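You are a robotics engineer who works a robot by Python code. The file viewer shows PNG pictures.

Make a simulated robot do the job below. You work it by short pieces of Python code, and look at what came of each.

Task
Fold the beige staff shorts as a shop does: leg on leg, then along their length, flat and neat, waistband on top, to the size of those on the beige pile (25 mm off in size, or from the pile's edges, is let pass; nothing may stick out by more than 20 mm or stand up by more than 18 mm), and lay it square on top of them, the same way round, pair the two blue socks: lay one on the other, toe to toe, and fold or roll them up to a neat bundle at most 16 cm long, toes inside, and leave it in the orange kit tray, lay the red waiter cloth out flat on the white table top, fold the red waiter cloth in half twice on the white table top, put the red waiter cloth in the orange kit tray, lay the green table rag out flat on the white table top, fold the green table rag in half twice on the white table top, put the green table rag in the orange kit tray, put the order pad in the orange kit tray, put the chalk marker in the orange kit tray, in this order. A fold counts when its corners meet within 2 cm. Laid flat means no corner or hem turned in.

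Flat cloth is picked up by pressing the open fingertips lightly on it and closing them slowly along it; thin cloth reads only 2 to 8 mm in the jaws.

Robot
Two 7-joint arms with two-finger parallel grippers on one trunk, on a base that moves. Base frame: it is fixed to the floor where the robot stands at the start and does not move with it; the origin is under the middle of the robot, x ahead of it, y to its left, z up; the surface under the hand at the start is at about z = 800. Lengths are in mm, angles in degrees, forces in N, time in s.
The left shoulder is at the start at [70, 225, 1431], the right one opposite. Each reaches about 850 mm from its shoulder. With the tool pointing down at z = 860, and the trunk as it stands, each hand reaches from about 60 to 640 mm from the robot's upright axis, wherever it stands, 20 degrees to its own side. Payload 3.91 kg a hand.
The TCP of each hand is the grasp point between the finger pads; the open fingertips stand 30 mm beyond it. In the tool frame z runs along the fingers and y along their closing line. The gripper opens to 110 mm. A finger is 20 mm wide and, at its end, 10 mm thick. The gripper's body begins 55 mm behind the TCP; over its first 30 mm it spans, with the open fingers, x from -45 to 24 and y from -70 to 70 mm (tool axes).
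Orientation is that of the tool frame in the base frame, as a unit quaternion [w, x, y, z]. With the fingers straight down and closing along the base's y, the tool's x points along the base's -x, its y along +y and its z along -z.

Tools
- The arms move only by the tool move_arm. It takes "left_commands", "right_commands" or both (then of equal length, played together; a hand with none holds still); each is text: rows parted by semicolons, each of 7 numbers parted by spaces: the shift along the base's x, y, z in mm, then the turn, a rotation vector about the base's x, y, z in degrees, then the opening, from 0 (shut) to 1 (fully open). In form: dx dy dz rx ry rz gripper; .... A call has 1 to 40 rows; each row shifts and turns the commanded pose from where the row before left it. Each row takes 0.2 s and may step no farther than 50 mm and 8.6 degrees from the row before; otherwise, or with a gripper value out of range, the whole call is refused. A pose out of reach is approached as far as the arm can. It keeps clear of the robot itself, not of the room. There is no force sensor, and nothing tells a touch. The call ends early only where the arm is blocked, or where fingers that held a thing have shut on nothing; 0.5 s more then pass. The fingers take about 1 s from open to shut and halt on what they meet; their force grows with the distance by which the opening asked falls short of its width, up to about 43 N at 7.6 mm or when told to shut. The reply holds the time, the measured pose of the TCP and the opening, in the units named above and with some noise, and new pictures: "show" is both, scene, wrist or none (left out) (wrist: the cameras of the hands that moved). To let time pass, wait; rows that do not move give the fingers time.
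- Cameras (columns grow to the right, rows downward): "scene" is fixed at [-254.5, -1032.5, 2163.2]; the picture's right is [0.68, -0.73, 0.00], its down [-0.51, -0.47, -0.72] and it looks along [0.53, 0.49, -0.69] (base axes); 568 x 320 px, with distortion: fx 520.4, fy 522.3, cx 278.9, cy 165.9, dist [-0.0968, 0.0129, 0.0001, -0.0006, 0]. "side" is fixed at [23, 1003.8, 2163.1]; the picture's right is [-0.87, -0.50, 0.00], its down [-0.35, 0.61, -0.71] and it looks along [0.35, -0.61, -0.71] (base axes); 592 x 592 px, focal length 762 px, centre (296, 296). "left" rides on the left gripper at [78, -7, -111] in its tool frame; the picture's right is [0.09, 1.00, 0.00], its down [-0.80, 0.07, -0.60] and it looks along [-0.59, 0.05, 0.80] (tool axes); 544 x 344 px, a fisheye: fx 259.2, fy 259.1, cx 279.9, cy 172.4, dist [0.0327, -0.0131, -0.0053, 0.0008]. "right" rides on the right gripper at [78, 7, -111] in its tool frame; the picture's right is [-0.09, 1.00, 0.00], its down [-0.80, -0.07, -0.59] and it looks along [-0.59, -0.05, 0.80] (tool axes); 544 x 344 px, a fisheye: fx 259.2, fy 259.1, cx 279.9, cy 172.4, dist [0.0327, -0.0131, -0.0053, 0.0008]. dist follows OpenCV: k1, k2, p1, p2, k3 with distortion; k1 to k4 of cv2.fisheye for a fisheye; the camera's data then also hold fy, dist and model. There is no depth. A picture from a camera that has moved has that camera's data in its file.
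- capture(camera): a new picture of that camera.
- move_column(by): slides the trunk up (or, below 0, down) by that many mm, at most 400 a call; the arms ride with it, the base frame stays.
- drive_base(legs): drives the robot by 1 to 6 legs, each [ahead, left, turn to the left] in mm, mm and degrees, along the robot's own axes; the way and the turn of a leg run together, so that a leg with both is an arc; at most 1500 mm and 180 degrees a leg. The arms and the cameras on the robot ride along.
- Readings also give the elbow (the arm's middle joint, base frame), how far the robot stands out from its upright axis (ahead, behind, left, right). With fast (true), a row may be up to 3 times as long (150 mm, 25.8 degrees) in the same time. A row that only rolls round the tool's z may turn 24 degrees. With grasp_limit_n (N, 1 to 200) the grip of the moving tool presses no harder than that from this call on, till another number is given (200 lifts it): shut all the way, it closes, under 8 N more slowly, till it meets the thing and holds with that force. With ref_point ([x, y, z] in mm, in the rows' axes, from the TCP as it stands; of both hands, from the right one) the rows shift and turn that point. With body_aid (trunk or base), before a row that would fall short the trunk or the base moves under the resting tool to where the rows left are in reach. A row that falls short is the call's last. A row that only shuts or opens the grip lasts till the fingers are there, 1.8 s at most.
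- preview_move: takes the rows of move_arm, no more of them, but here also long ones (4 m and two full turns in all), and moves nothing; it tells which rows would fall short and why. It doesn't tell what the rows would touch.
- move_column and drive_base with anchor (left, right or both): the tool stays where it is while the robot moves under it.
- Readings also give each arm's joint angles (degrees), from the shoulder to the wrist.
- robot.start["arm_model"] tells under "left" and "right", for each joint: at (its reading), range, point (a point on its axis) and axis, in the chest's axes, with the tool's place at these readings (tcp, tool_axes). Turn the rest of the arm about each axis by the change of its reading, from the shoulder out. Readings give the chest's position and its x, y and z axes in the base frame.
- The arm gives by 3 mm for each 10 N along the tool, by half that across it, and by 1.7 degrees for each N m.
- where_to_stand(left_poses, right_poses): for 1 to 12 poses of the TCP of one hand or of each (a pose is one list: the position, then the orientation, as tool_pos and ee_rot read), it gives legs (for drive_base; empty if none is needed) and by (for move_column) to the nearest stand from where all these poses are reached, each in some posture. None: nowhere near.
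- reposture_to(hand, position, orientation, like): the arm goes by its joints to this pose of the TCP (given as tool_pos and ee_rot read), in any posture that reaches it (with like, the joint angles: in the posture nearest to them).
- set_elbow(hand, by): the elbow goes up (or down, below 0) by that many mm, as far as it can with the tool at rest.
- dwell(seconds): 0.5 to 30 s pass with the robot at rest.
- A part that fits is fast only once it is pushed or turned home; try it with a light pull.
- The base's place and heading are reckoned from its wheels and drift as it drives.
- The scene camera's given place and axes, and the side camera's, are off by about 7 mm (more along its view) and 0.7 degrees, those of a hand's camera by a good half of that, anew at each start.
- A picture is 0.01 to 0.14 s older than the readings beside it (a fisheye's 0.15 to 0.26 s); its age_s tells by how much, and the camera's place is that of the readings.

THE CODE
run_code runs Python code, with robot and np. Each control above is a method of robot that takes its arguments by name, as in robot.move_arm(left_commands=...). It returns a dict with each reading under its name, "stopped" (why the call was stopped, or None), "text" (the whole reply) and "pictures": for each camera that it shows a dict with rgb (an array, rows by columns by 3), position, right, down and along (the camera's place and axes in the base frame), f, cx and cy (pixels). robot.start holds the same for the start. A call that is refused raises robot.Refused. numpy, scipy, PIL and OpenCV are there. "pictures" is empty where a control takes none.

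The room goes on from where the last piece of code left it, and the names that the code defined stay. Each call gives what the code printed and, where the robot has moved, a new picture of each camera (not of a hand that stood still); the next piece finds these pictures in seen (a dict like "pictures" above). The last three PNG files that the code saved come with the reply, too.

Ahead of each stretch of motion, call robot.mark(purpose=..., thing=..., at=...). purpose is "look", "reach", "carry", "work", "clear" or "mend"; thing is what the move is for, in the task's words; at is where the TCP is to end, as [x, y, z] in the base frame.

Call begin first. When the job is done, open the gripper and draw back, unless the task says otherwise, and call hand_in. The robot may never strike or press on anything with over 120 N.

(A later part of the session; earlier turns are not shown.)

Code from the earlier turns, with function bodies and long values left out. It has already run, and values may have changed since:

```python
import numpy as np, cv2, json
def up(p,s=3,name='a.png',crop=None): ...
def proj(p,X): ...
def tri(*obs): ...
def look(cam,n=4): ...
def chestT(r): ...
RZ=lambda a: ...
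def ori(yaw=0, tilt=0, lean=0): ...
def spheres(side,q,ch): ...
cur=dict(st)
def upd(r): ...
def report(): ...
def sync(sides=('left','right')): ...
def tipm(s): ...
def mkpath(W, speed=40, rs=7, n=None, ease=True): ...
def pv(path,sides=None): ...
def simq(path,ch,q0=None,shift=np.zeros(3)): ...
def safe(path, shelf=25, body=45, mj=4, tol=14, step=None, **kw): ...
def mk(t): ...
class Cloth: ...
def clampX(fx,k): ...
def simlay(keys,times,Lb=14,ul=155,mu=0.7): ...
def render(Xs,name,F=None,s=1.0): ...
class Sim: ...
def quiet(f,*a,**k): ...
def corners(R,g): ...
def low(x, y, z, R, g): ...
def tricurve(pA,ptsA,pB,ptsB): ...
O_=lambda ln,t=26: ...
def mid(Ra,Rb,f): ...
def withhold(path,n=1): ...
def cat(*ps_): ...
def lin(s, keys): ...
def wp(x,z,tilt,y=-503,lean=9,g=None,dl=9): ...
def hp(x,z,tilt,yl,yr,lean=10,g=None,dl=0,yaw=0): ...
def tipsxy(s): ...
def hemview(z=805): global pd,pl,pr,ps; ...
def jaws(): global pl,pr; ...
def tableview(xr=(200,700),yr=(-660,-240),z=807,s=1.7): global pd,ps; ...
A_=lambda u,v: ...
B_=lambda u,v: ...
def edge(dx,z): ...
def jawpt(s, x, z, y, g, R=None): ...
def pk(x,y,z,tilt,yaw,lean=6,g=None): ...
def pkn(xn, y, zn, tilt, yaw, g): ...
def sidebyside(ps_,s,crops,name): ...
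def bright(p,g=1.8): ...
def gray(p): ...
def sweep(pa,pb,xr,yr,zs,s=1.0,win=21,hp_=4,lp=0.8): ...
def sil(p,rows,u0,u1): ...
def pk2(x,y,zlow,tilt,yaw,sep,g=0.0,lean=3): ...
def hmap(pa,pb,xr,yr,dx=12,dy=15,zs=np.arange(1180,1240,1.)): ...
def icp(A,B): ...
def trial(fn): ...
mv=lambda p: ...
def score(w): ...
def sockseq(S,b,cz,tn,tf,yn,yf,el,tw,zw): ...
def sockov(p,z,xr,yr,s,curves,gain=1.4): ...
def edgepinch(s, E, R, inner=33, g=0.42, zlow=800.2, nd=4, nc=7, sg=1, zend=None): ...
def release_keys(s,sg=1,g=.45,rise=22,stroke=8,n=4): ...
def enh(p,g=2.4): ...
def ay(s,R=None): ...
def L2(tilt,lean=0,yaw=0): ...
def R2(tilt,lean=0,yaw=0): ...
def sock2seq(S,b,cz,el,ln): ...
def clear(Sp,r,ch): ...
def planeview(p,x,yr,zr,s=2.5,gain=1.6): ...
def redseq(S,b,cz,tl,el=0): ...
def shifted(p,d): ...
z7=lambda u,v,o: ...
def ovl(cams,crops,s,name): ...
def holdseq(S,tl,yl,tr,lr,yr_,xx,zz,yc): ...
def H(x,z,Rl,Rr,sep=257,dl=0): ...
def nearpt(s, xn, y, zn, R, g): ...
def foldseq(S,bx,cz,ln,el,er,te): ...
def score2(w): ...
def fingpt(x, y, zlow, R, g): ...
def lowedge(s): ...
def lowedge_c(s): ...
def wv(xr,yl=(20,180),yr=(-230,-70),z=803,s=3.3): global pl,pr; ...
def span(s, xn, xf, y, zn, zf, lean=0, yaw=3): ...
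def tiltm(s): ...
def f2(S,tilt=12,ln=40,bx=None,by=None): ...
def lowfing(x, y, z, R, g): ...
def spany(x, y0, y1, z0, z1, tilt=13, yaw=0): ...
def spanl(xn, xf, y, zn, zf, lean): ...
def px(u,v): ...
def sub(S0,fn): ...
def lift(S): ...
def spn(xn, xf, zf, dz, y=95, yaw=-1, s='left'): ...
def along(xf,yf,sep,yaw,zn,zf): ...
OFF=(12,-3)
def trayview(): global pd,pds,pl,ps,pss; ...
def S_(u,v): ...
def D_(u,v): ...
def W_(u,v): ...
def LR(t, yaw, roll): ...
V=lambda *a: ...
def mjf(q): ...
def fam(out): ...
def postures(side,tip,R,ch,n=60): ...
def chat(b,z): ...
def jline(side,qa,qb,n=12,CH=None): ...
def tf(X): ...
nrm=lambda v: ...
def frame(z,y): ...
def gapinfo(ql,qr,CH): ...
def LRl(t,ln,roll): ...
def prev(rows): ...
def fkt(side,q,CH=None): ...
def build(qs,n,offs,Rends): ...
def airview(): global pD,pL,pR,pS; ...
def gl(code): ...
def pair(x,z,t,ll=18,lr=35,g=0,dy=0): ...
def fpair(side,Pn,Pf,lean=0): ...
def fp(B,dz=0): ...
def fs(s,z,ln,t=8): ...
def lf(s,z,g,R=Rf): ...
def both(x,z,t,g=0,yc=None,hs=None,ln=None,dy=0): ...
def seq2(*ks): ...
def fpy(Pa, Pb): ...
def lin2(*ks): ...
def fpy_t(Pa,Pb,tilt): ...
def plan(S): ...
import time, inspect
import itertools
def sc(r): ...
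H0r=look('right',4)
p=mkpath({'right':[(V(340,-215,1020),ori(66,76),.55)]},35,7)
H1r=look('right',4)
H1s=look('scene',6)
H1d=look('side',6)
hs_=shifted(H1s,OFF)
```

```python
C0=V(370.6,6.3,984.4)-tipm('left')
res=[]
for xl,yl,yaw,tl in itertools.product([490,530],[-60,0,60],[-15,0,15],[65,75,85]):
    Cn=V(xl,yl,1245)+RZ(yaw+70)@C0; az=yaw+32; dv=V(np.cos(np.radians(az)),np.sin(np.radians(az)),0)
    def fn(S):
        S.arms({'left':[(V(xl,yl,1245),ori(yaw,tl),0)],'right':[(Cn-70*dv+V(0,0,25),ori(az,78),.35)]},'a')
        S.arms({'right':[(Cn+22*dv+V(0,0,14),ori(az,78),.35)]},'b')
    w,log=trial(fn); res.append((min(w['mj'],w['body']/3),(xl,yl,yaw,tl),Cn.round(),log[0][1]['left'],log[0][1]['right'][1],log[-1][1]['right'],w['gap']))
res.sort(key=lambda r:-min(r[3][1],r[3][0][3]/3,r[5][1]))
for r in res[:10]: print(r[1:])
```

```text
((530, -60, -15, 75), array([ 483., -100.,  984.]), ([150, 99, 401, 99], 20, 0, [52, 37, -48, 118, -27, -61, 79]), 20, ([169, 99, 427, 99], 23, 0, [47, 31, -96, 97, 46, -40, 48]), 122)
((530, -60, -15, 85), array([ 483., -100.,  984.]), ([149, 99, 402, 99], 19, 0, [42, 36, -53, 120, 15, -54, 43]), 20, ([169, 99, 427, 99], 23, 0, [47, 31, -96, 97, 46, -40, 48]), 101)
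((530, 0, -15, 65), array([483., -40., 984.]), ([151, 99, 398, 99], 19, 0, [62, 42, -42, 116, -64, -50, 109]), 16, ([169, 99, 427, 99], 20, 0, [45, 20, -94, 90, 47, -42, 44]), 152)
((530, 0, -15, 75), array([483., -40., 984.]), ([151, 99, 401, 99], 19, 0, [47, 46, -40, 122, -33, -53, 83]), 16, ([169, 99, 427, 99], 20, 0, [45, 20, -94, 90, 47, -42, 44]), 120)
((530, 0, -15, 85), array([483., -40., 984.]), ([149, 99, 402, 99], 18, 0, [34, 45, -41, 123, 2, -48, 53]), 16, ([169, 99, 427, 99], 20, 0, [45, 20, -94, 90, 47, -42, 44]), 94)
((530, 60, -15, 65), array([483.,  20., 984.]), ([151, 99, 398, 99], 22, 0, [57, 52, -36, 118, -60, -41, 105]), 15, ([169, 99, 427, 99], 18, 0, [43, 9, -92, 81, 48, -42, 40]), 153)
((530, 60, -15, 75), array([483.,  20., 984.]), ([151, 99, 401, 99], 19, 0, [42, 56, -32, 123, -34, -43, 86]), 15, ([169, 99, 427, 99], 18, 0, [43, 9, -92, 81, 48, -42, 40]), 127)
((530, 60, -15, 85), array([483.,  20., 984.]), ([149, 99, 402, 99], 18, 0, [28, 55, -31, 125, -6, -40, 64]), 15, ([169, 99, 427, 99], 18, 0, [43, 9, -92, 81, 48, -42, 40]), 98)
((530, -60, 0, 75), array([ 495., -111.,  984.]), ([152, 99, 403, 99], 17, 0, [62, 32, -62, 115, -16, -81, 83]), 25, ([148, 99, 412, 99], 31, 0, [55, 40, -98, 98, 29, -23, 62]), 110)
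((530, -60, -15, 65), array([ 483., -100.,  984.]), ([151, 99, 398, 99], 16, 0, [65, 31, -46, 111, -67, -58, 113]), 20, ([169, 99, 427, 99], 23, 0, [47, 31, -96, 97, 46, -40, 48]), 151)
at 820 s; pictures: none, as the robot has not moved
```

```python
yaw=-8; Cn=V(530,-60,1245)+RZ(yaw+70)@C0; az=25; dv=V(np.cos(np.radians(az)),np.sin(np.radians(az)),0)
print(Cn)
p=mkpath({'left':[(V(530,-60,1245),ori(yaw,75),0)],'right':[(Cn-95*dv+V(0,0,25),ori(az,78),.38)]},25,5)
print(len(p['left'][0]),simq(p,chestT(cur)),pv(p))
robot.mark(purpose="reach",thing="green table rag",at=(Cn-95*dv+V(0,0,25)).round().tolist())
safe(p,shelf=20,mj=-3,tol=45); report()
```

```text
[ 487.80930452 -105.67316804  983.70570711]
14 {'left': ([152, 99, 402, 99], 19, 0, [56, 35, -54, 118, -20, -71, 79]), 'right': ([235, 99, 527, 99], 21, 0, [45, 50, -105, 119, 52, -30, 41])} every row is in reach
left tip [ 530.2  -59.7 1245.8] err [0.2 0.3 0.8] w 1.9 q [55, 35, -53, 119, -22, -71, 80]
right tip [ 402.3 -146.5 1008.8] err [ 0.7 -0.8  0.2] w 43.3 q [48, 50, -108, 119, 54, -31, 42]
left shelf,table,wall,body [157, 99, 407, 99] elbow [193.0, 282.0, 1183.0]
right shelf,table,wall,body [249, 99, 530, 99] elbow [128.0, -542.0, 1173.0]
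arms 152
at 824 s; pictures: scene, right, left, side
```

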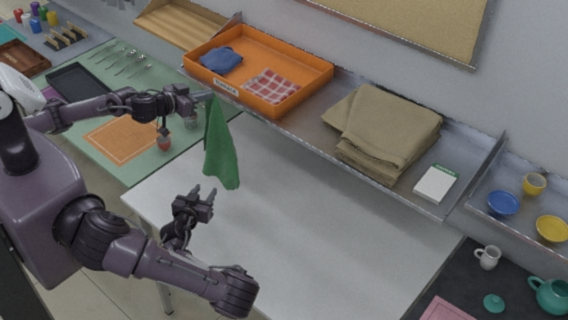

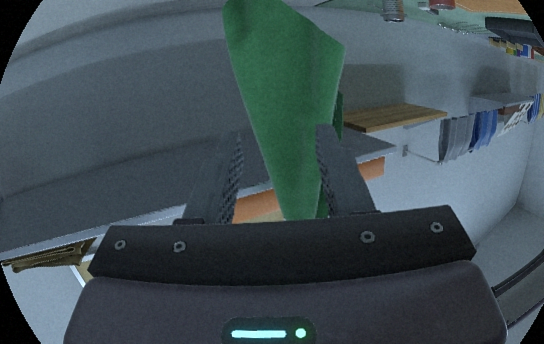

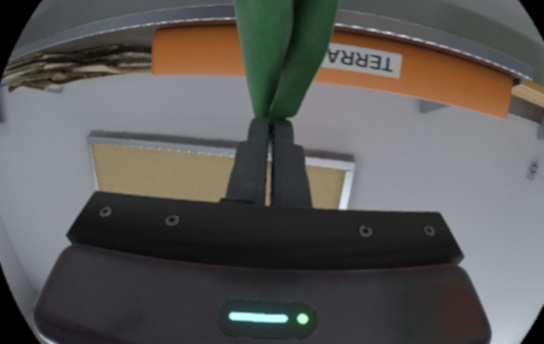

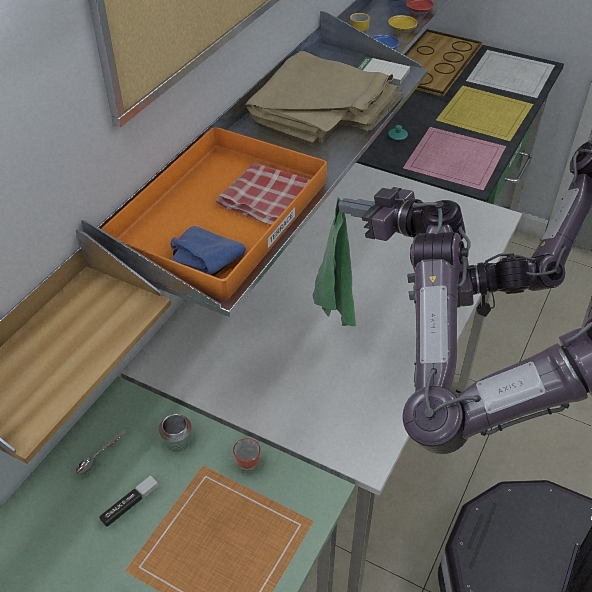

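```python
time.sleep(1.0)
H2r=look('right',4); H2s=look('scene',6); H2d=look('side',6)
up(enh(H2r,1.6),3.6,'a.png',crop=(150,0,410,220))
cs=[]
for pp in (H2s,H2d):
    u,v=proj(shifted(pp,OFF),Cn+V(0,0,50)); cs.append((int(u)-50,int(v)-70,int(u)+50,int(v)+55))
print(cs); sidebyside([enh(H2s,1.3),enh(H2d,1.3)],7,cs,'b.png')
```

```text
[(167, 91, 267, 216), (315, 205, 415, 330)]
at 828 s; pictures: a.png, b.png
```

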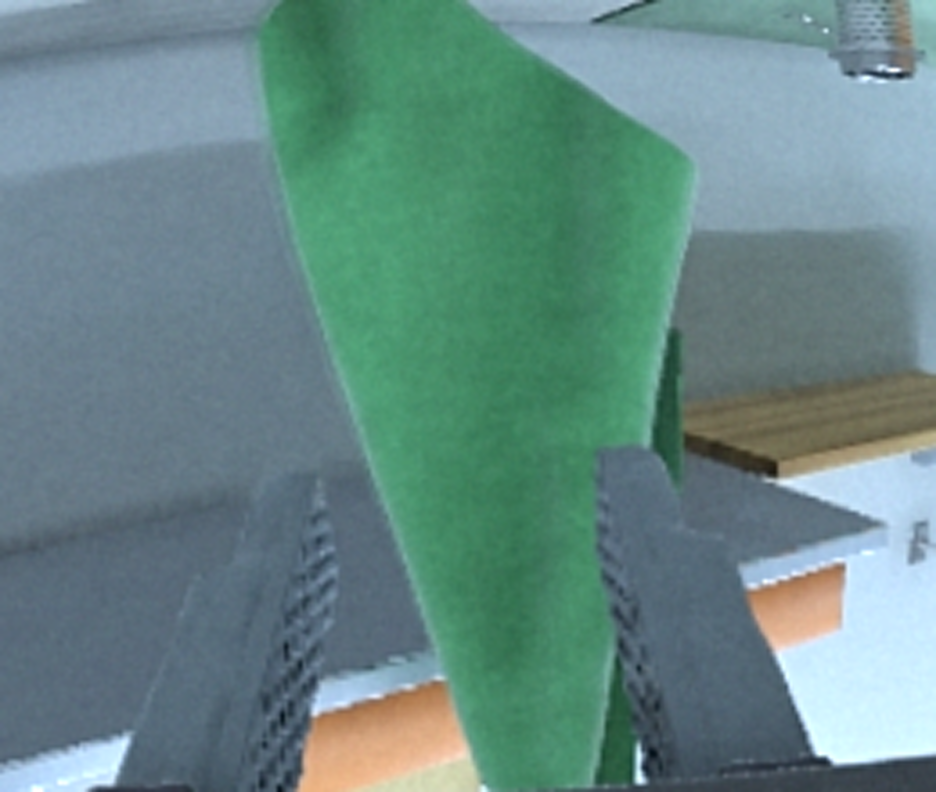

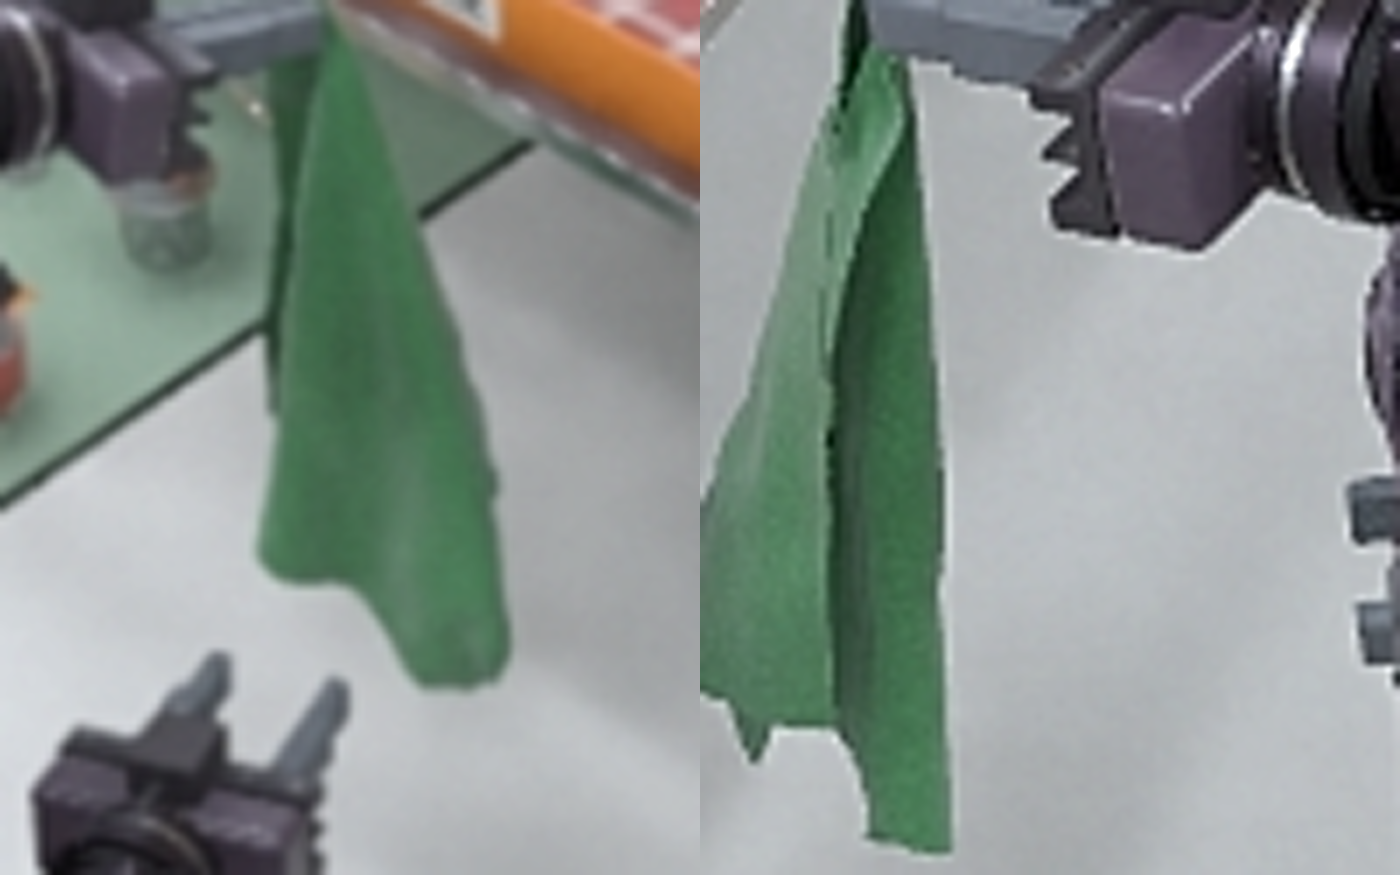

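```python
H3r=look('right',4); H3s=look('scene',6); H3d=look('side',6); H3l=look('left',4)
sidebyside([enh(H3s,1.3),enh(H3d,1.3)],7,[(180,70,270,210),(295,195,385,335)],'b.png')
sidebyside([enh(H3l,1.7),enh(H3r,1.7)],4,[(200,0,370,200),(200,0,370,200)],'a.png')
```

```text
at 828 s; pictures: b.png, a.png
```

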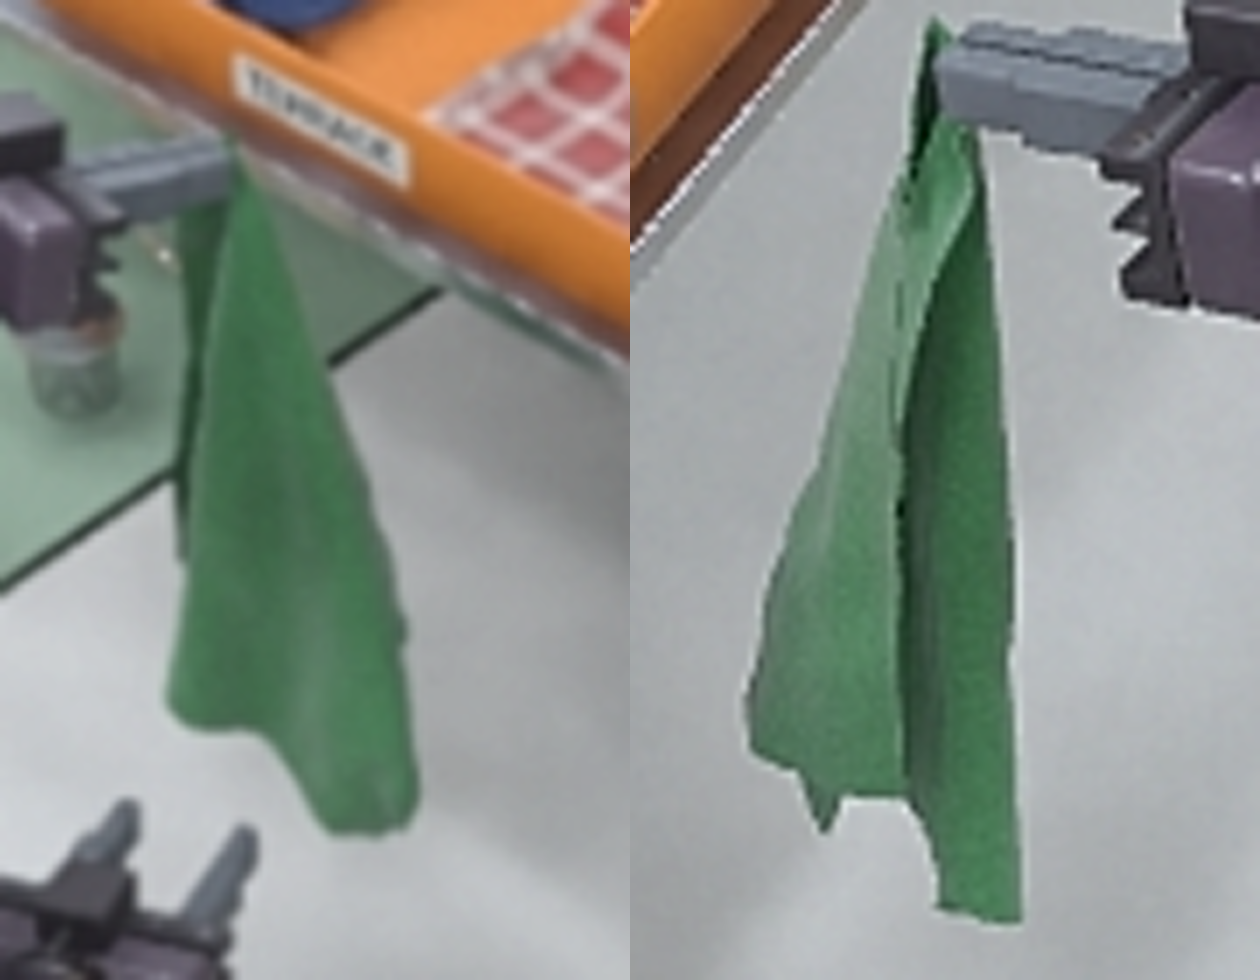

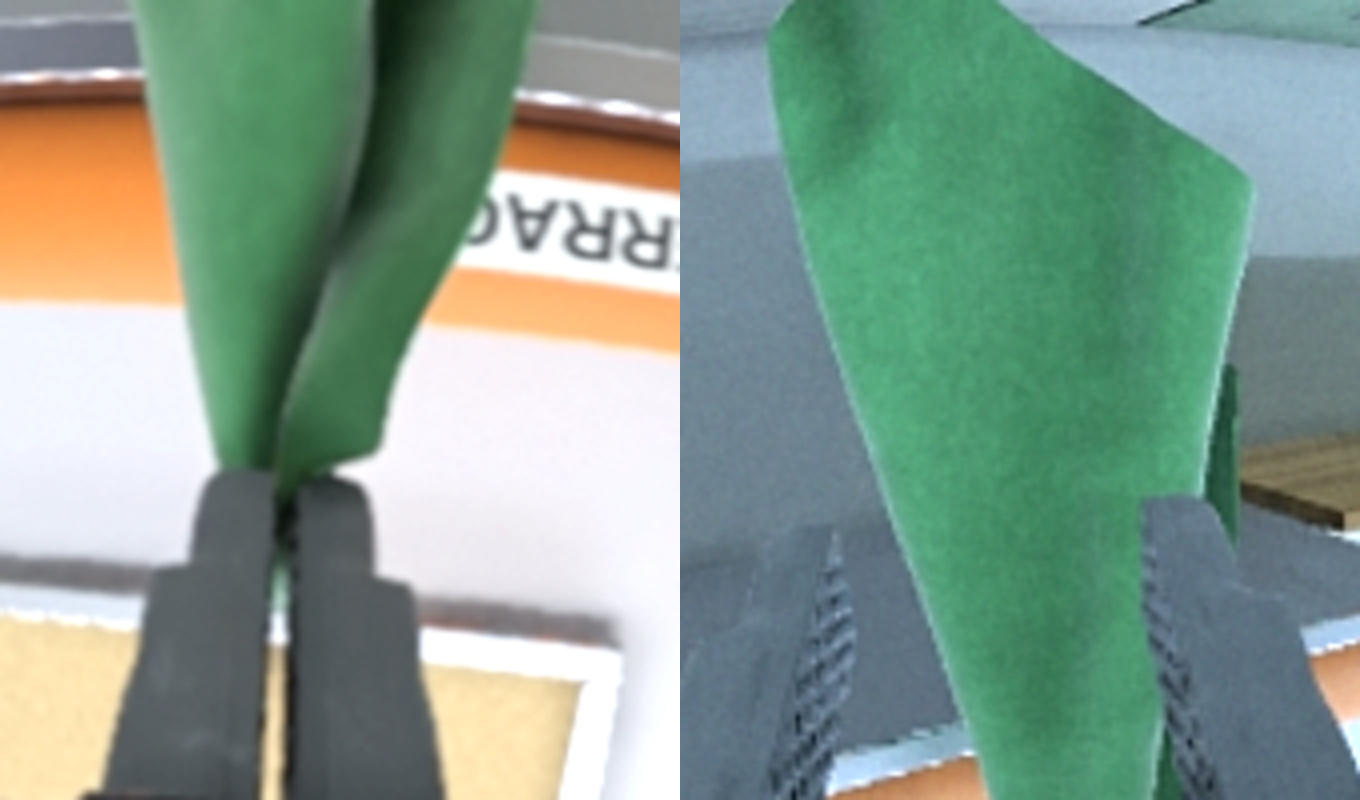

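```python
s3=shifted(H3s,OFF); d3=shifted(H3d,OFF)
print('tip in side',proj(d3,tipm('left')),(295+(945-630)/7,195+55/7))
print('A',tri((H3r,338,92),(d3,334.3,308.9)),tri((H3r,338,92),(s3,205.7,150)))
print('B',tri((H3r,343,46),(s3,204.3,171.4)),tri((H3r,343,46),(d3,339.3,324.7)))
for uv in [(180+330/7,70+833/7),(180+405/7,70+830/7),(180+405/7,70+640/7),(180+265/7,70+730/7)]:
    for uv2 in [(350.7,326.4),(322.9,313.6),(295+120/7,195+745/7),(295+380/7,195+660/7),(295+215/7,195+797/7)]:
        r=tri((s3,*uv),(d3,*uv2))
        if r[1][0]<9: print(np.round(uv),np.round(uv2),r,np.linalg.norm(r[0]-tipm('left')).round())
```

```text
tip in side [342.87042529 202.07503685] (340.0, 202.85714285714286)
A (array([ 515.6,  -15.9, 1000.6]), [3.0, 3.0]) (array([ 516.8,  -15.4, 1003.4]), [1.9, 1.9])
B (array([478.5, -38.7, 950.6]), [1.4, 1.4]) (array([502.8, -18.8, 949.9]), [0.7, 0.7])
[227. 189.] [351. 326.] (array([514.6, -95.9, 872.5]), [6.3, 6.3]) 375.0
[238. 161.] [312. 301.] (array([598.5, -71. , 929.1]), [1.2, 1.2]) 324.0
at 828 s; pictures: none, as the robot has not moved
```

```python
p=mkpath({'right':[(V(440,-215,1012),ori(48,77),.38),(V(520,-235,1015),ori(74,77),.38)]},30,7)
print(len(p['right'][0]),simq(p,chestT(cur)),pv(p))
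robot.mark(purpose="reach",thing="green table rag",at=[520,-235,1015])
safe(p,shelf=20,mj=-3,tol=45); report()
H4r=look('right',4); H4s=look('scene',6)
up(enh(H4r,1.6),3.6,'a.png',crop=(150,0,410,220))
```

```text
9 {'right': ([68, 99, 332, 99], 24, 0, [71, 51, -106, 72, 10, 49, 71])} every row is in reach
right tip [ 520.6 -236.4 1014.9] err [ 0.5 -1.4 -0. ] w 43.3 q [72, 52, -106, 74, 10, 48, 71]
left shelf,table,wall,body [157, 99, 407, 99] elbow [193.0, 282.0, 1182.0]
right shelf,table,wall,body [69, 99, 335, 99] elbow [166.0, -551.0, 1250.0]
arms 256
at 830 s; pictures: scene, right, side, a.png
```

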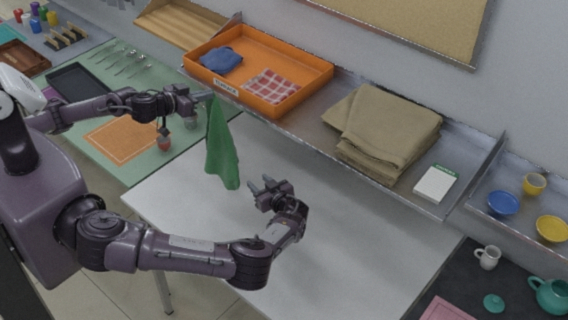

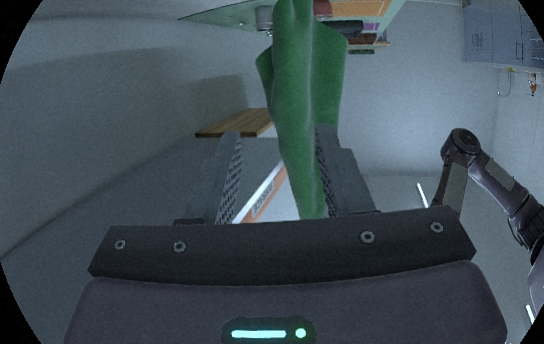

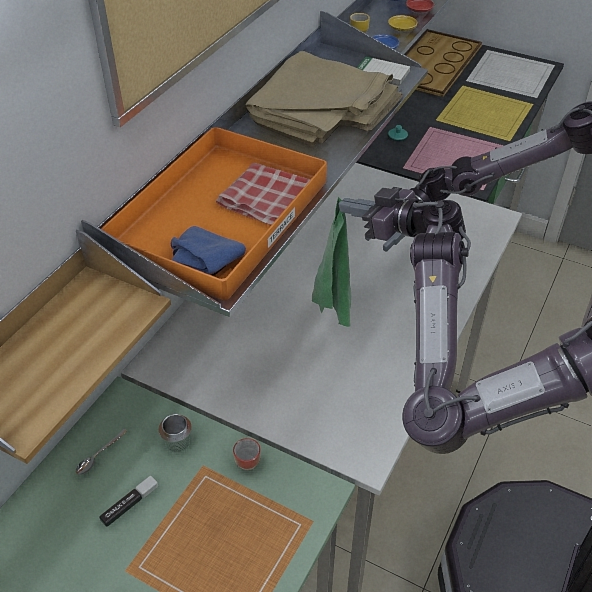

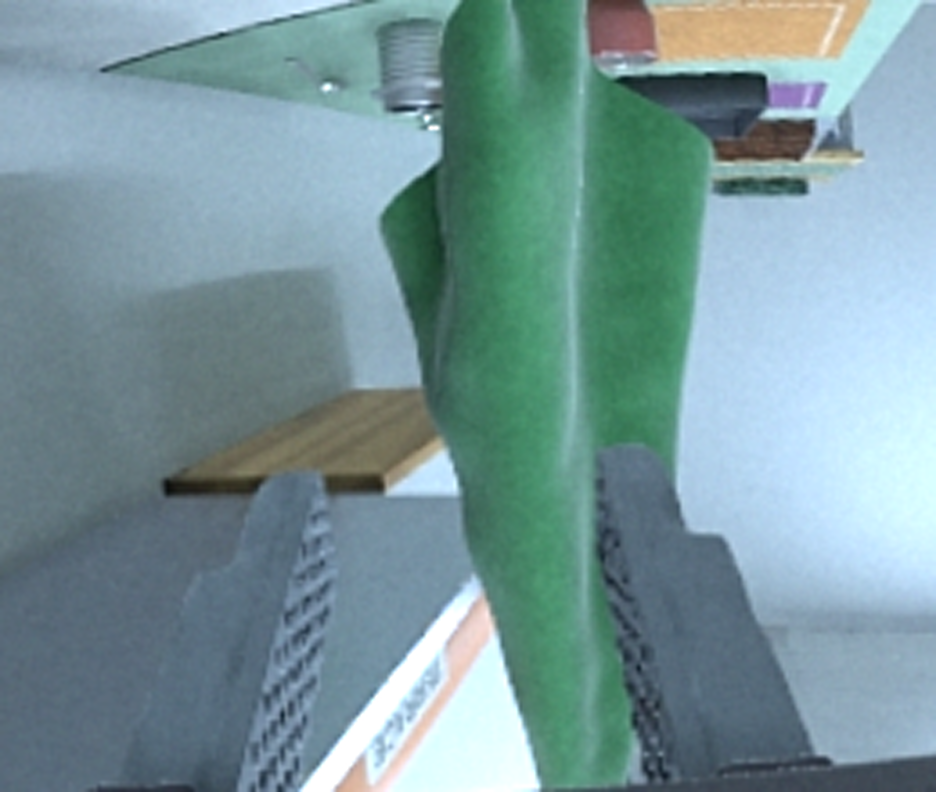

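```python
H4d=look('side',10); H4s=look('scene',10); H4l=look('left',4); H4r=look('right',6)
s4=shifted(H4s,OFF); d4=shifted(H4d,OFF)
sidebyside([enh(H4s,1.4),enh(H4d,1.4)],9,[(190,85,255,200),(300,215,365,330)],'b.png')
up(enh(H4d,1.5),12,'a.png',crop=(315,190,375,250))
print('far tip',tri((H4r,256,60.3),(d4,312,301)),tri((H4r,256,60.3),(s4,237.9,161.4)))
print('B',tri((H4r,347,42),(s4,205,171.4)),tri((H4r,347,42),(d4,349,325)),tri((H4r,347,42),(H3r,343,46)))
```

```text
far tip (array([595. , -54.8, 956.6]), [9.1, 9.1]) (array([581.8, -97. , 962.1]), [3.8, 3.8])
B (array([486.3, -36.3, 945.1]), [2.1, 2.1]) (array([487.4, -33.2, 945.6]), [1.0, 1.0]) (array([488.5, -29.4, 948. ]), [2.3, 2.3])
at 830 s; pictures: b.png, a.png
```

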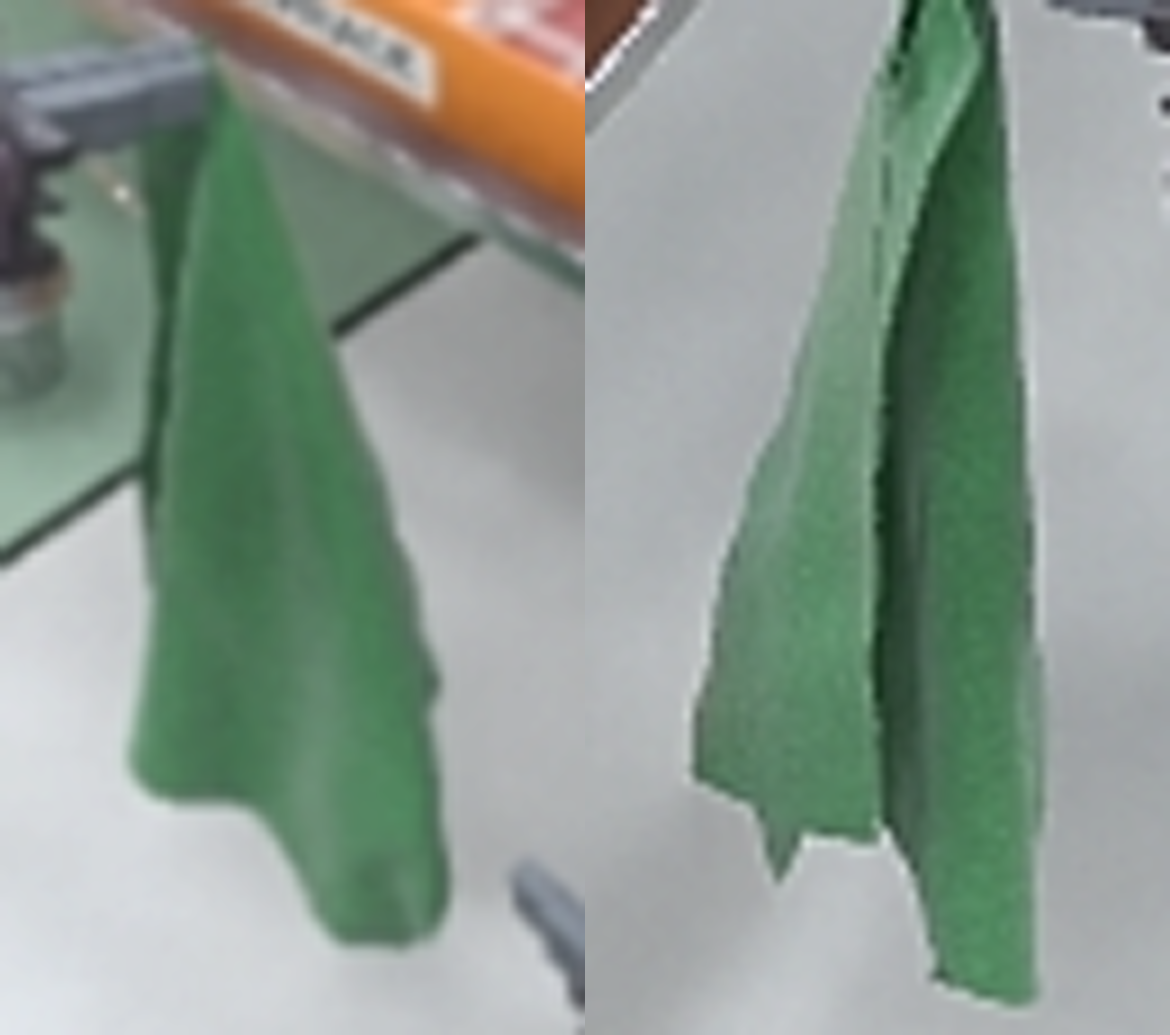

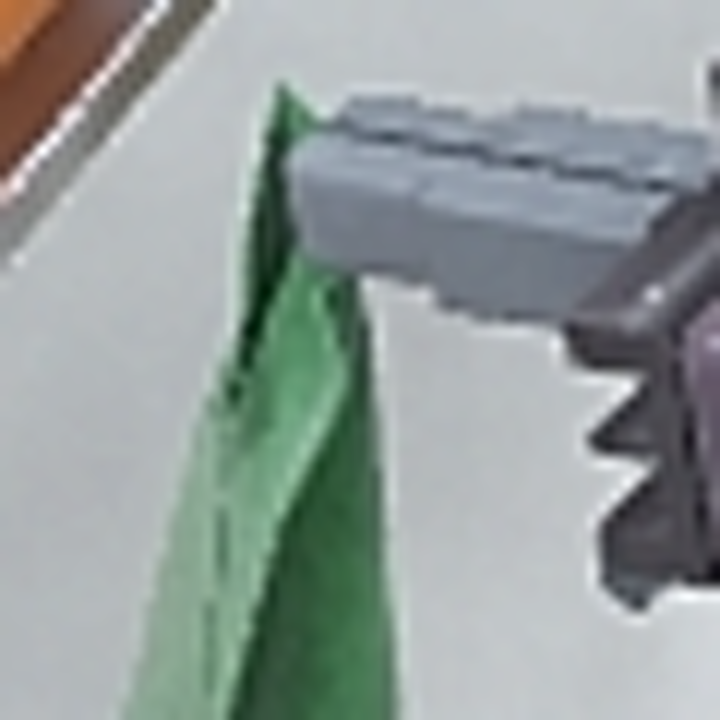

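```python
for (x,z,t,ln) in [(480,1240,15,35),(500,1230,20,30),(480,1210,10,30),(450,1210,15,40),(500,1210,15,25)]:
    p=mkpath({'left':[(V(x,0,z),L2(t,ln),0)]},25,5)
    print((x,z,t,ln),len(p['left'][0]),simq(p,chestT(cur)),pv(p))
```

```text
(480, 1240, 15, 35) 19 {'left': ([144, 99, 367, 99], 0, 0, [93, 43, -63, 86, -84, 16, 44])} every row is in reach
(500, 1230, 20, 30) 19 {'left': ([135, 99, 358, 99], 0, 0, [92, 41, -62, 86, -84, 7, 43])} every row is in reach
(480, 1210, 10, 30) 20 {'left': ([118, 99, 358, 99], 0, 0, [97, 40, -73, 83, -84, 18, 46])} every row is in reach
(450, 1210, 15, 40) 19 {'left': ([143, 99, 395, 99], 0, 0, [77, 47, -48, 96, -84, 12, 44])} every row is in reach
(500, 1210, 15, 25) 20 {'left': ([116, 99, 349, 99], 0, 0, [98, 38, -74, 82, -84, 11, 45])} every row is in reach
at 830 s; pictures: scene, side
```

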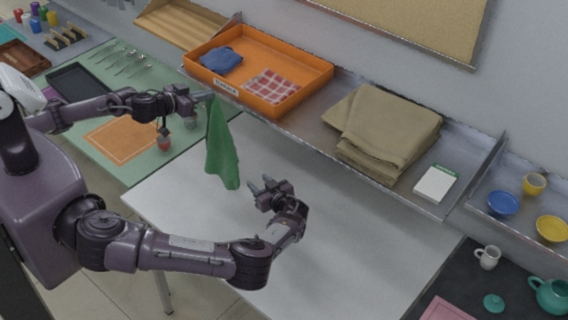

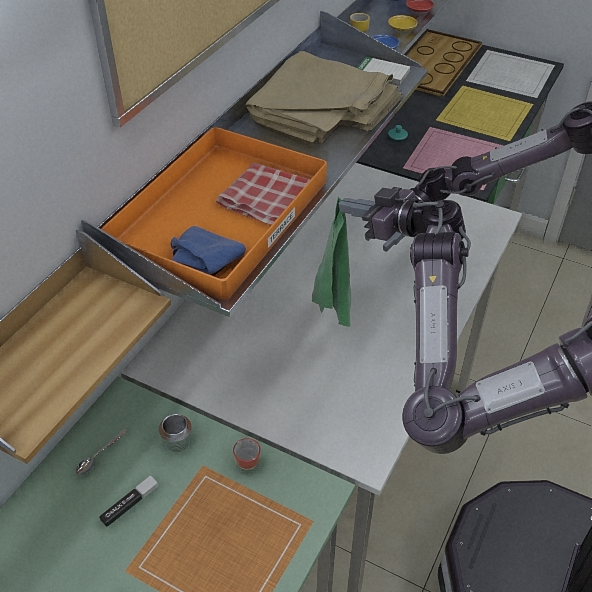

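```python
for de in (0,80,140,200):
  for (x,y,z,t,ln) in [(480,0,1230,15,35),(460,0,1220,10,40),(480,-40,1220,20,30)]:
    def fn(S):
        e=spheres('left',S.q['left'],S.ch())[0][3][2]
        if de: S.elbow('left',e+de)
        S.arms({'left':[(V(x,y,z),L2(t,ln),0)]},'b')
    w,log=trial(fn); print(de,(x,y,z,t,ln),log[-1][1]['left'])
```

```text
0 (480, 0, 1230, 15, 35) ([137, 99, 367, 99], 0, 0, [90, 43, -61, 87, -84, 14, 44])
0 (460, 0, 1220, 10, 40) ([132, 99, 377, 99], 0, 0, [86, 45, -58, 88, -84, 19, 45])
0 (480, -40, 1220, 20, 30) ([142, 99, 378, 99], 0, 0, [88, 37, -60, 91, -84, 3, 49])
80 (480, 0, 1230, 15, 35) ([137, 99, 367, 99], 7, 0, [98, 45, -74, 89, -77, 20, 46])
80 (460, 0, 1220, 10, 40) ([132, 99, 377, 99], 9, 0, [96, 48, -74, 91, -74, 26, 48])
80 (480, -40, 1220, 20, 30) ([142, 99, 378, 99], 8, 0, [97, 41, -73, 93, -76, 9, 52])
140 (480, 0, 1230, 15, 35) ([137, 99, 367, 99], 20, 0, [112, 47, -94, 92, -64, 29, 52])
140 (460, 0, 1220, 10, 40) ([132, 99, 377, 99], 23, 0, [110, 50, -95, 94, -61, 34, 55])
140 (480, -40, 1220, 20, 30) ([142, 99, 378, 99], 21, 0, [111, 42, -93, 96, -63, 18, 58])
200 (480, 0, 1230, 15, 35) ([137, 99, 367, 99], 24, 0, [125, 46, -114, 94, -50, 35, 60])
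200 (460, 0, 1220, 10, 40) ([132, 99, 377, 99], 23, 0, [124, 49, -114, 96, -47, 40, 62])
200 (480, -40, 1220, 20, 30) ([142, 99, 378, 99], 24, 0, [125, 41, -111, 98, -50, 24, 64])
at 830 s; pictures: none, as the robot has not moved
```

```python
robot.mark(purpose="work",thing="green table rag",at=[475,-10,1225])
upd(robot.set_elbow(hand='left',by=130)); sync(); report()
p=mkpath({'left':[(V(475,-10,1225),L2(12,33),0)]},25,5.5)
print(len(p['left'][0]),simq(p,chestT(cur)),pv(p))
safe(p,shelf=20,mj=-3,tol=45); report()
```

```text
left shelf,table,wall,body [157, 99, 407, 99] elbow [222.0, 296.0, 1318.0]
right shelf,table,wall,body [69, 99, 335, 99] elbow [166.0, -551.0, 1249.0]
arms 255
18 {'left': ([134, 99, 367, 99], 16, 0, [111, 44, -92, 90, -68, 28, 53])} every row is in reach
left tip [ 475.    -9.3 1226.2] err [-0.1  0.8  1.1] w 1.9 q [110, 45, -90, 91, -69, 28, 54]
left shelf,table,wall,body [139, 99, 372, 99] elbow [188.0, 322.0, 1396.0]
right shelf,table,wall,body [69, 99, 336, 99] elbow [166.0, -551.0, 1250.0]
arms 310
at 837 s; pictures: scene, left, side
```

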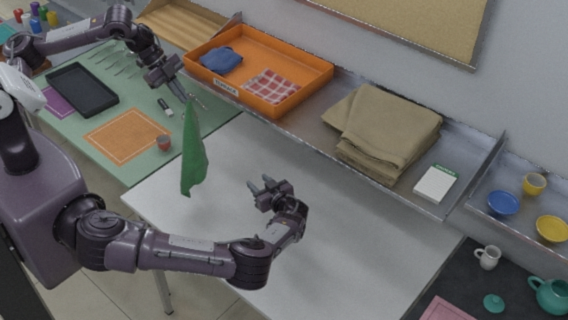

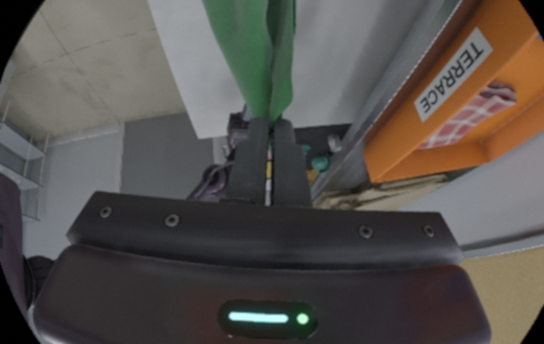

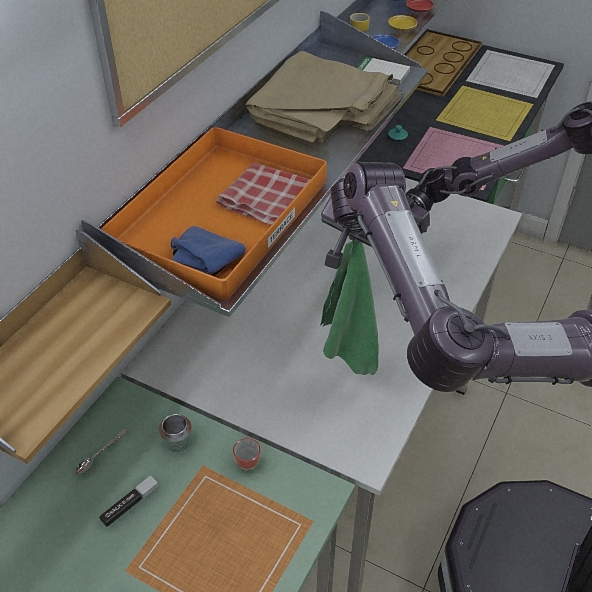

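```python
def hangview(c=None):
    global Hs,Hd,Hr,Hl,s4,d4,hc
    Hd=look('side',8); Hs=look('scene',8); Hl=look('left',3); Hr=look('right',4)
    s4=shifted(Hs,OFF); d4=shifted(Hd,OFF); hc=[]
    c=tipm('left')-V(0,0,190) if c is None else c
    for pp in (s4,d4):
        u,v=proj(pp,c); hc.append((int(u)-45,int(v)-65,int(u)+45,int(v)+65))
    print(hc); sidebyside([enh(Hs,1.4),enh(Hd,1.4)],7,hc,'b.png')
    sidebyside([enh(Hl,1.6),enh(Hr,1.6)],3.4,[(170,0,390,220),(170,0,390,220)],'a.png')
time.sleep(1); hangview()
```

```text
[(149, 83, 239, 213), (306, 239, 396, 369)]
at 839 s; pictures: b.png, a.png
```

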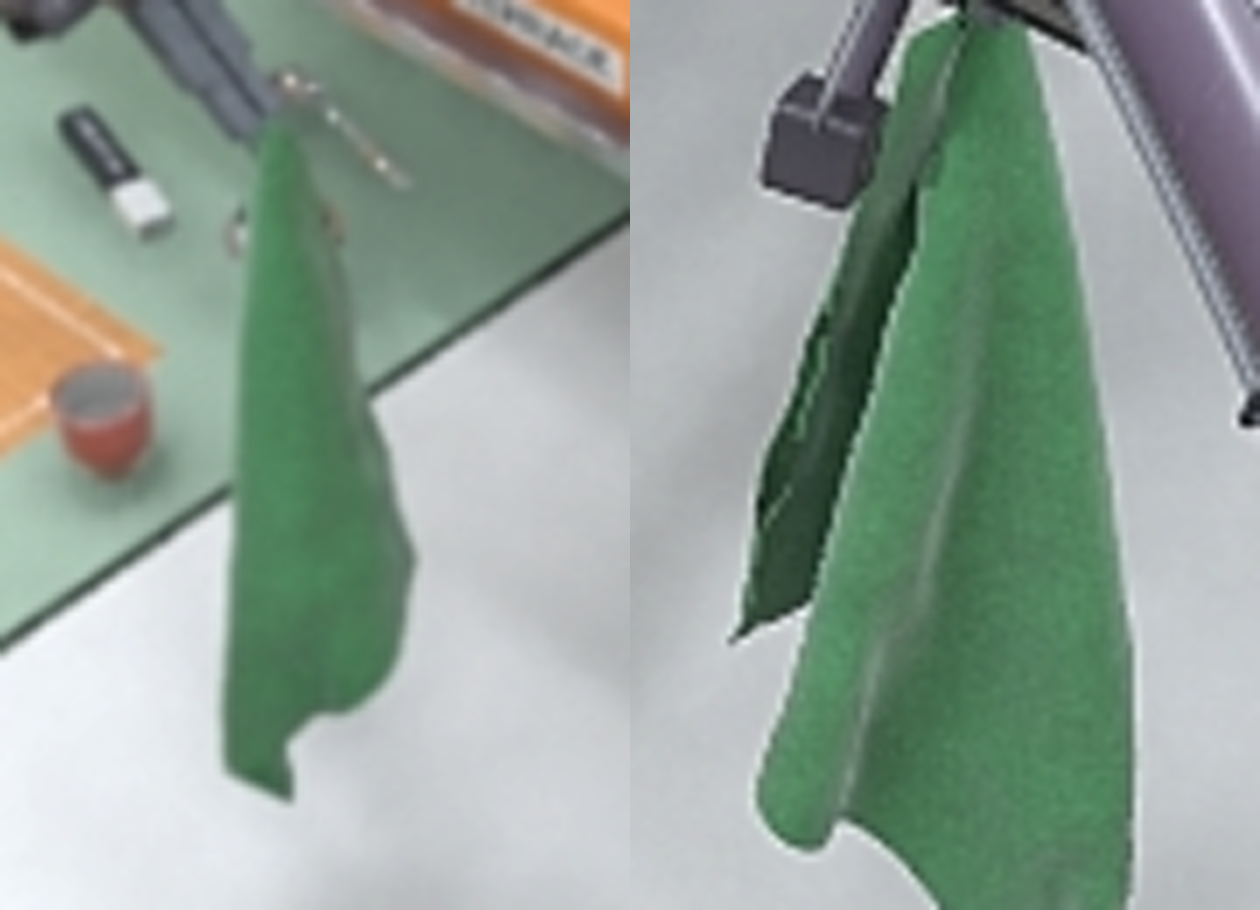

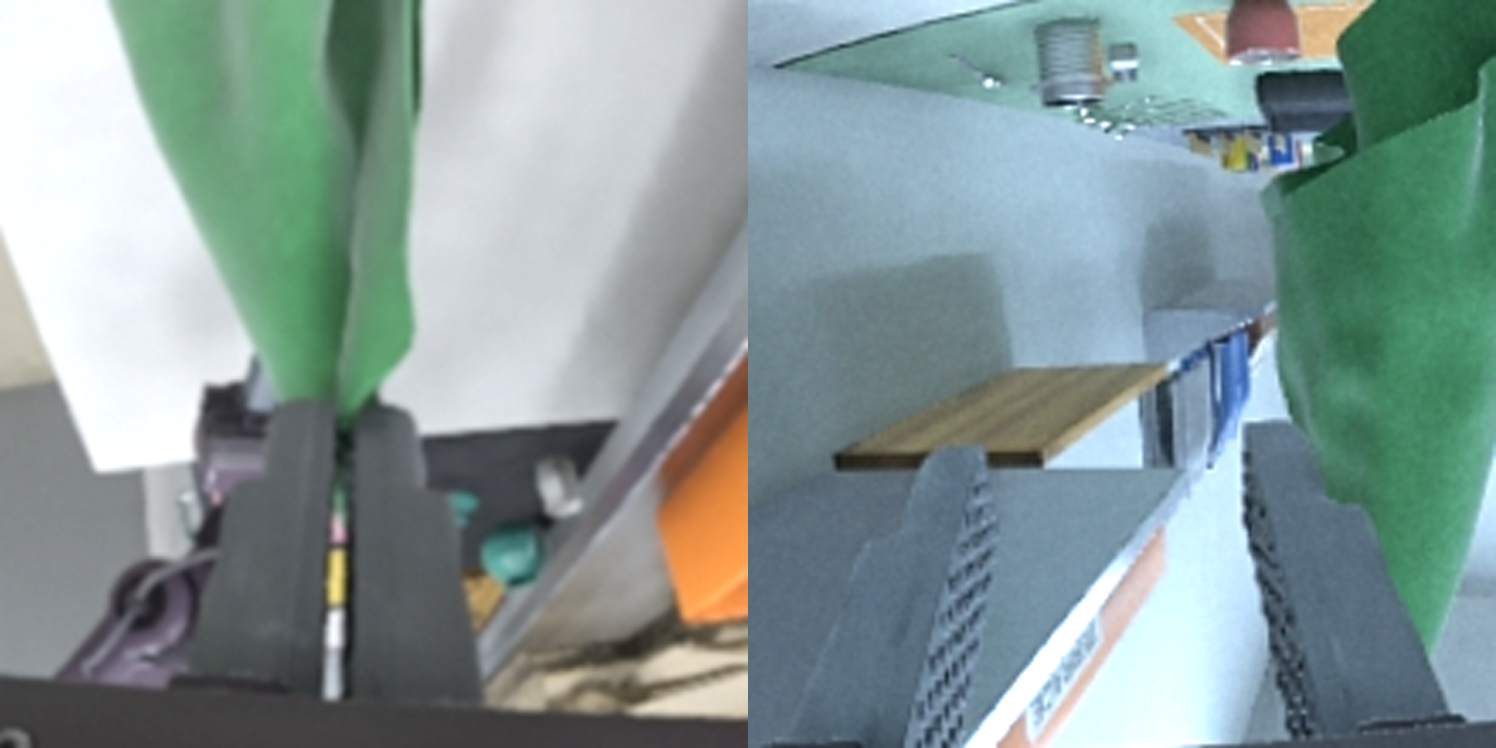

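```python
T=tipm('left')
def tt(*a):
    r=tri(*a); d=r[0]-T; print(r,'dist',np.linalg.norm(d).round(),'az',np.degrees(np.arctan2(d[1],d[0])).round(),'r',np.hypot(*d[:2]).round())
for su in [(320.3,330.7),(325,314.7),(331,325)]:
    for ru in [(321.2,57.4),(346.5,33.8),(324,53)]:
        tt((d4,*su),(Hr,*ru))
tt((s4,208.3,163),(Hr,321.2,57.4))
sidebyside([enh(Hd,1.7)],14,[(312,275,362,345)],'b.png')
up(enh(Hr,1.8),9,'a.png',crop=(305,0,415,110))
```

```text
(array([528.3,  24.3, 961.5]), [2.2, 2.2]) dist 272.0 az 32.0 r 63.0
(array([511. ,  13.4, 938.3]), [22.6, 22.6]) dist 291.0 az 32.0 r 43.0
(array([526.5,  22. , 956.7]), [1.3, 1.3]) dist 276.0 az 31.0 r 60.0
(array([530.4, -13.5, 966.4]), [6.3, 6.3]) dist 266.0 az -4.0 r 56.0
(array([514.9, -25.3, 945.1]), [28.7, 28.7]) dist 284.0 az -22.0 r 43.0
(array([528.8, -15.8, 962. ]), [9.5, 9.5]) dist 270.0 az -7.0 r 54.0
(array([520.7,  -4.2, 960.5]), [6.0, 6.0]) dist 270.0 az 6.0 r 46.0
(array([504.6, -13.8, 939.1]), [16.9, 16.9]) dist 289.0 az -9.0 r 30.0
(array([519. ,  -6.2, 956.1]), [2.8, 2.8]) dist 274.0 az 4.0 r 44.0
(array([516.3, -27. , 960.6]), [7.2, 7.2]) dist 269.0 az -23.0 r 45.0
at 839 s; pictures: b.png, a.png
```

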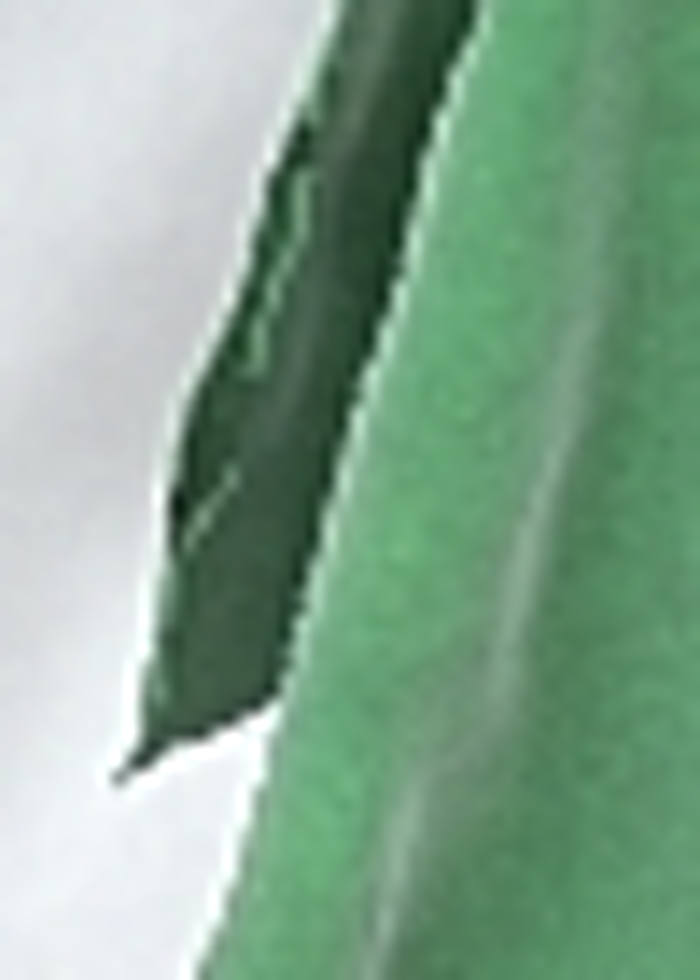

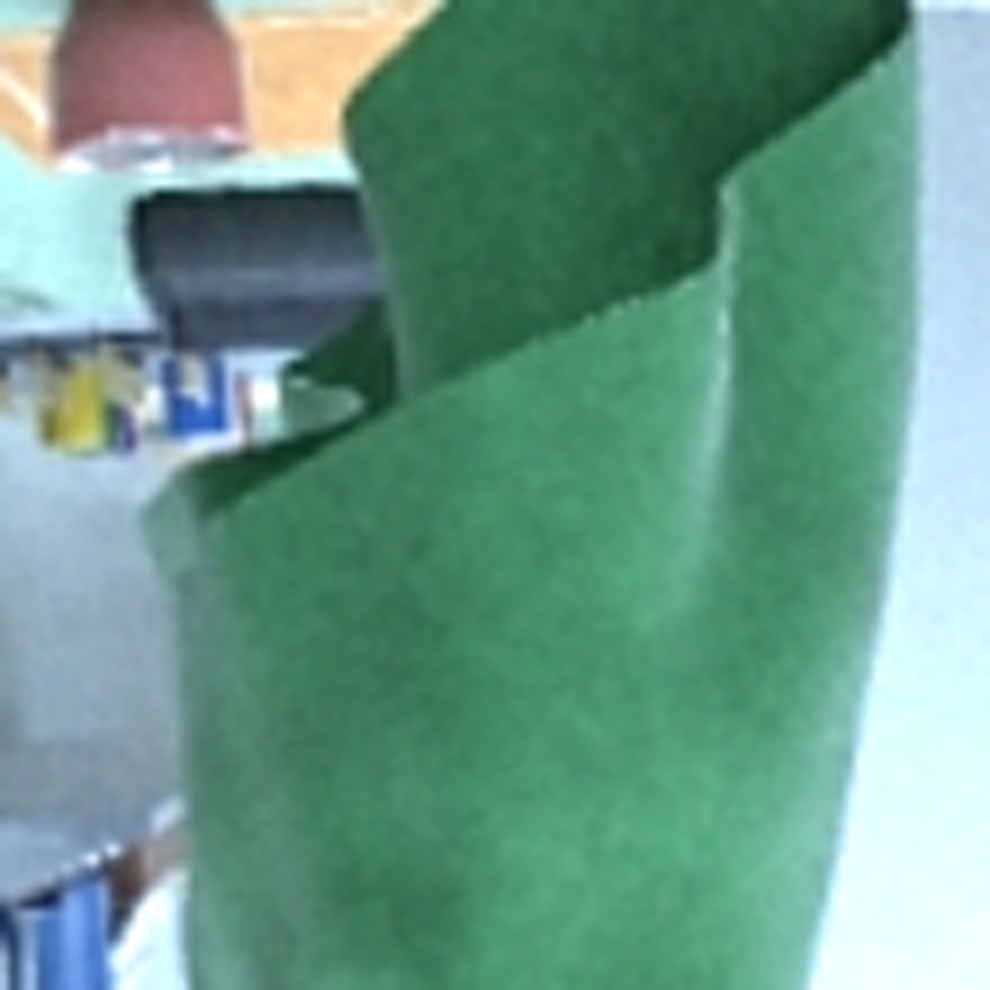

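```python
for (x,y,z,t,ln) in [(490,-30,1230,12,33),(490,-30,1230,12,20),(480,-30,1230,20,15)]:
    p=mkpath({'left':[(V((x+475)/2,(y-10)/2,z),LRl((t+12)/2,(ln+33)/2,85),0),(V(x,y,z),LRl(t,ln,170),0)],'right':[(V(470,-215,1000),ori(72,77),.36),(V(405,-190,990),ori(70,77),.34)]},25,7.5)
    print((x,z,t,ln),len(p['left'][0]),simq(p,chestT(cur)),pv(p))
```

```text
(490, 1230, 12, 33) 25 {'left': ([115, 99, 342, 99], 15, 0, [129, 37, -120, 90, -45, 39, -104]), 'right': ([71, 99, 334, 99], 35, 0, [67, 63, -111, 100, 14, 29, 62])} every row is in reach
(490, 1230, 12, 20) 25 {'left': ([127, 99, 343, 99], 15, 0, [134, 27, -123, 87, -53, 38, -102]), 'right': ([71, 99, 334, 99], 35, 0, [67, 63, -111, 100, 14, 29, 62])} every row is in reach
(480, 1230, 20, 15) 25 {'left': ([136, 99, 357, 99], 15, 0, [135, 29, -120, 96, -56, 26, -100]), 'right': ([71, 99, 334, 99], 35, 0, [67, 63, -111, 100, 14, 29, 62])} every row is in reach
at 839 s; pictures: scene, side
```

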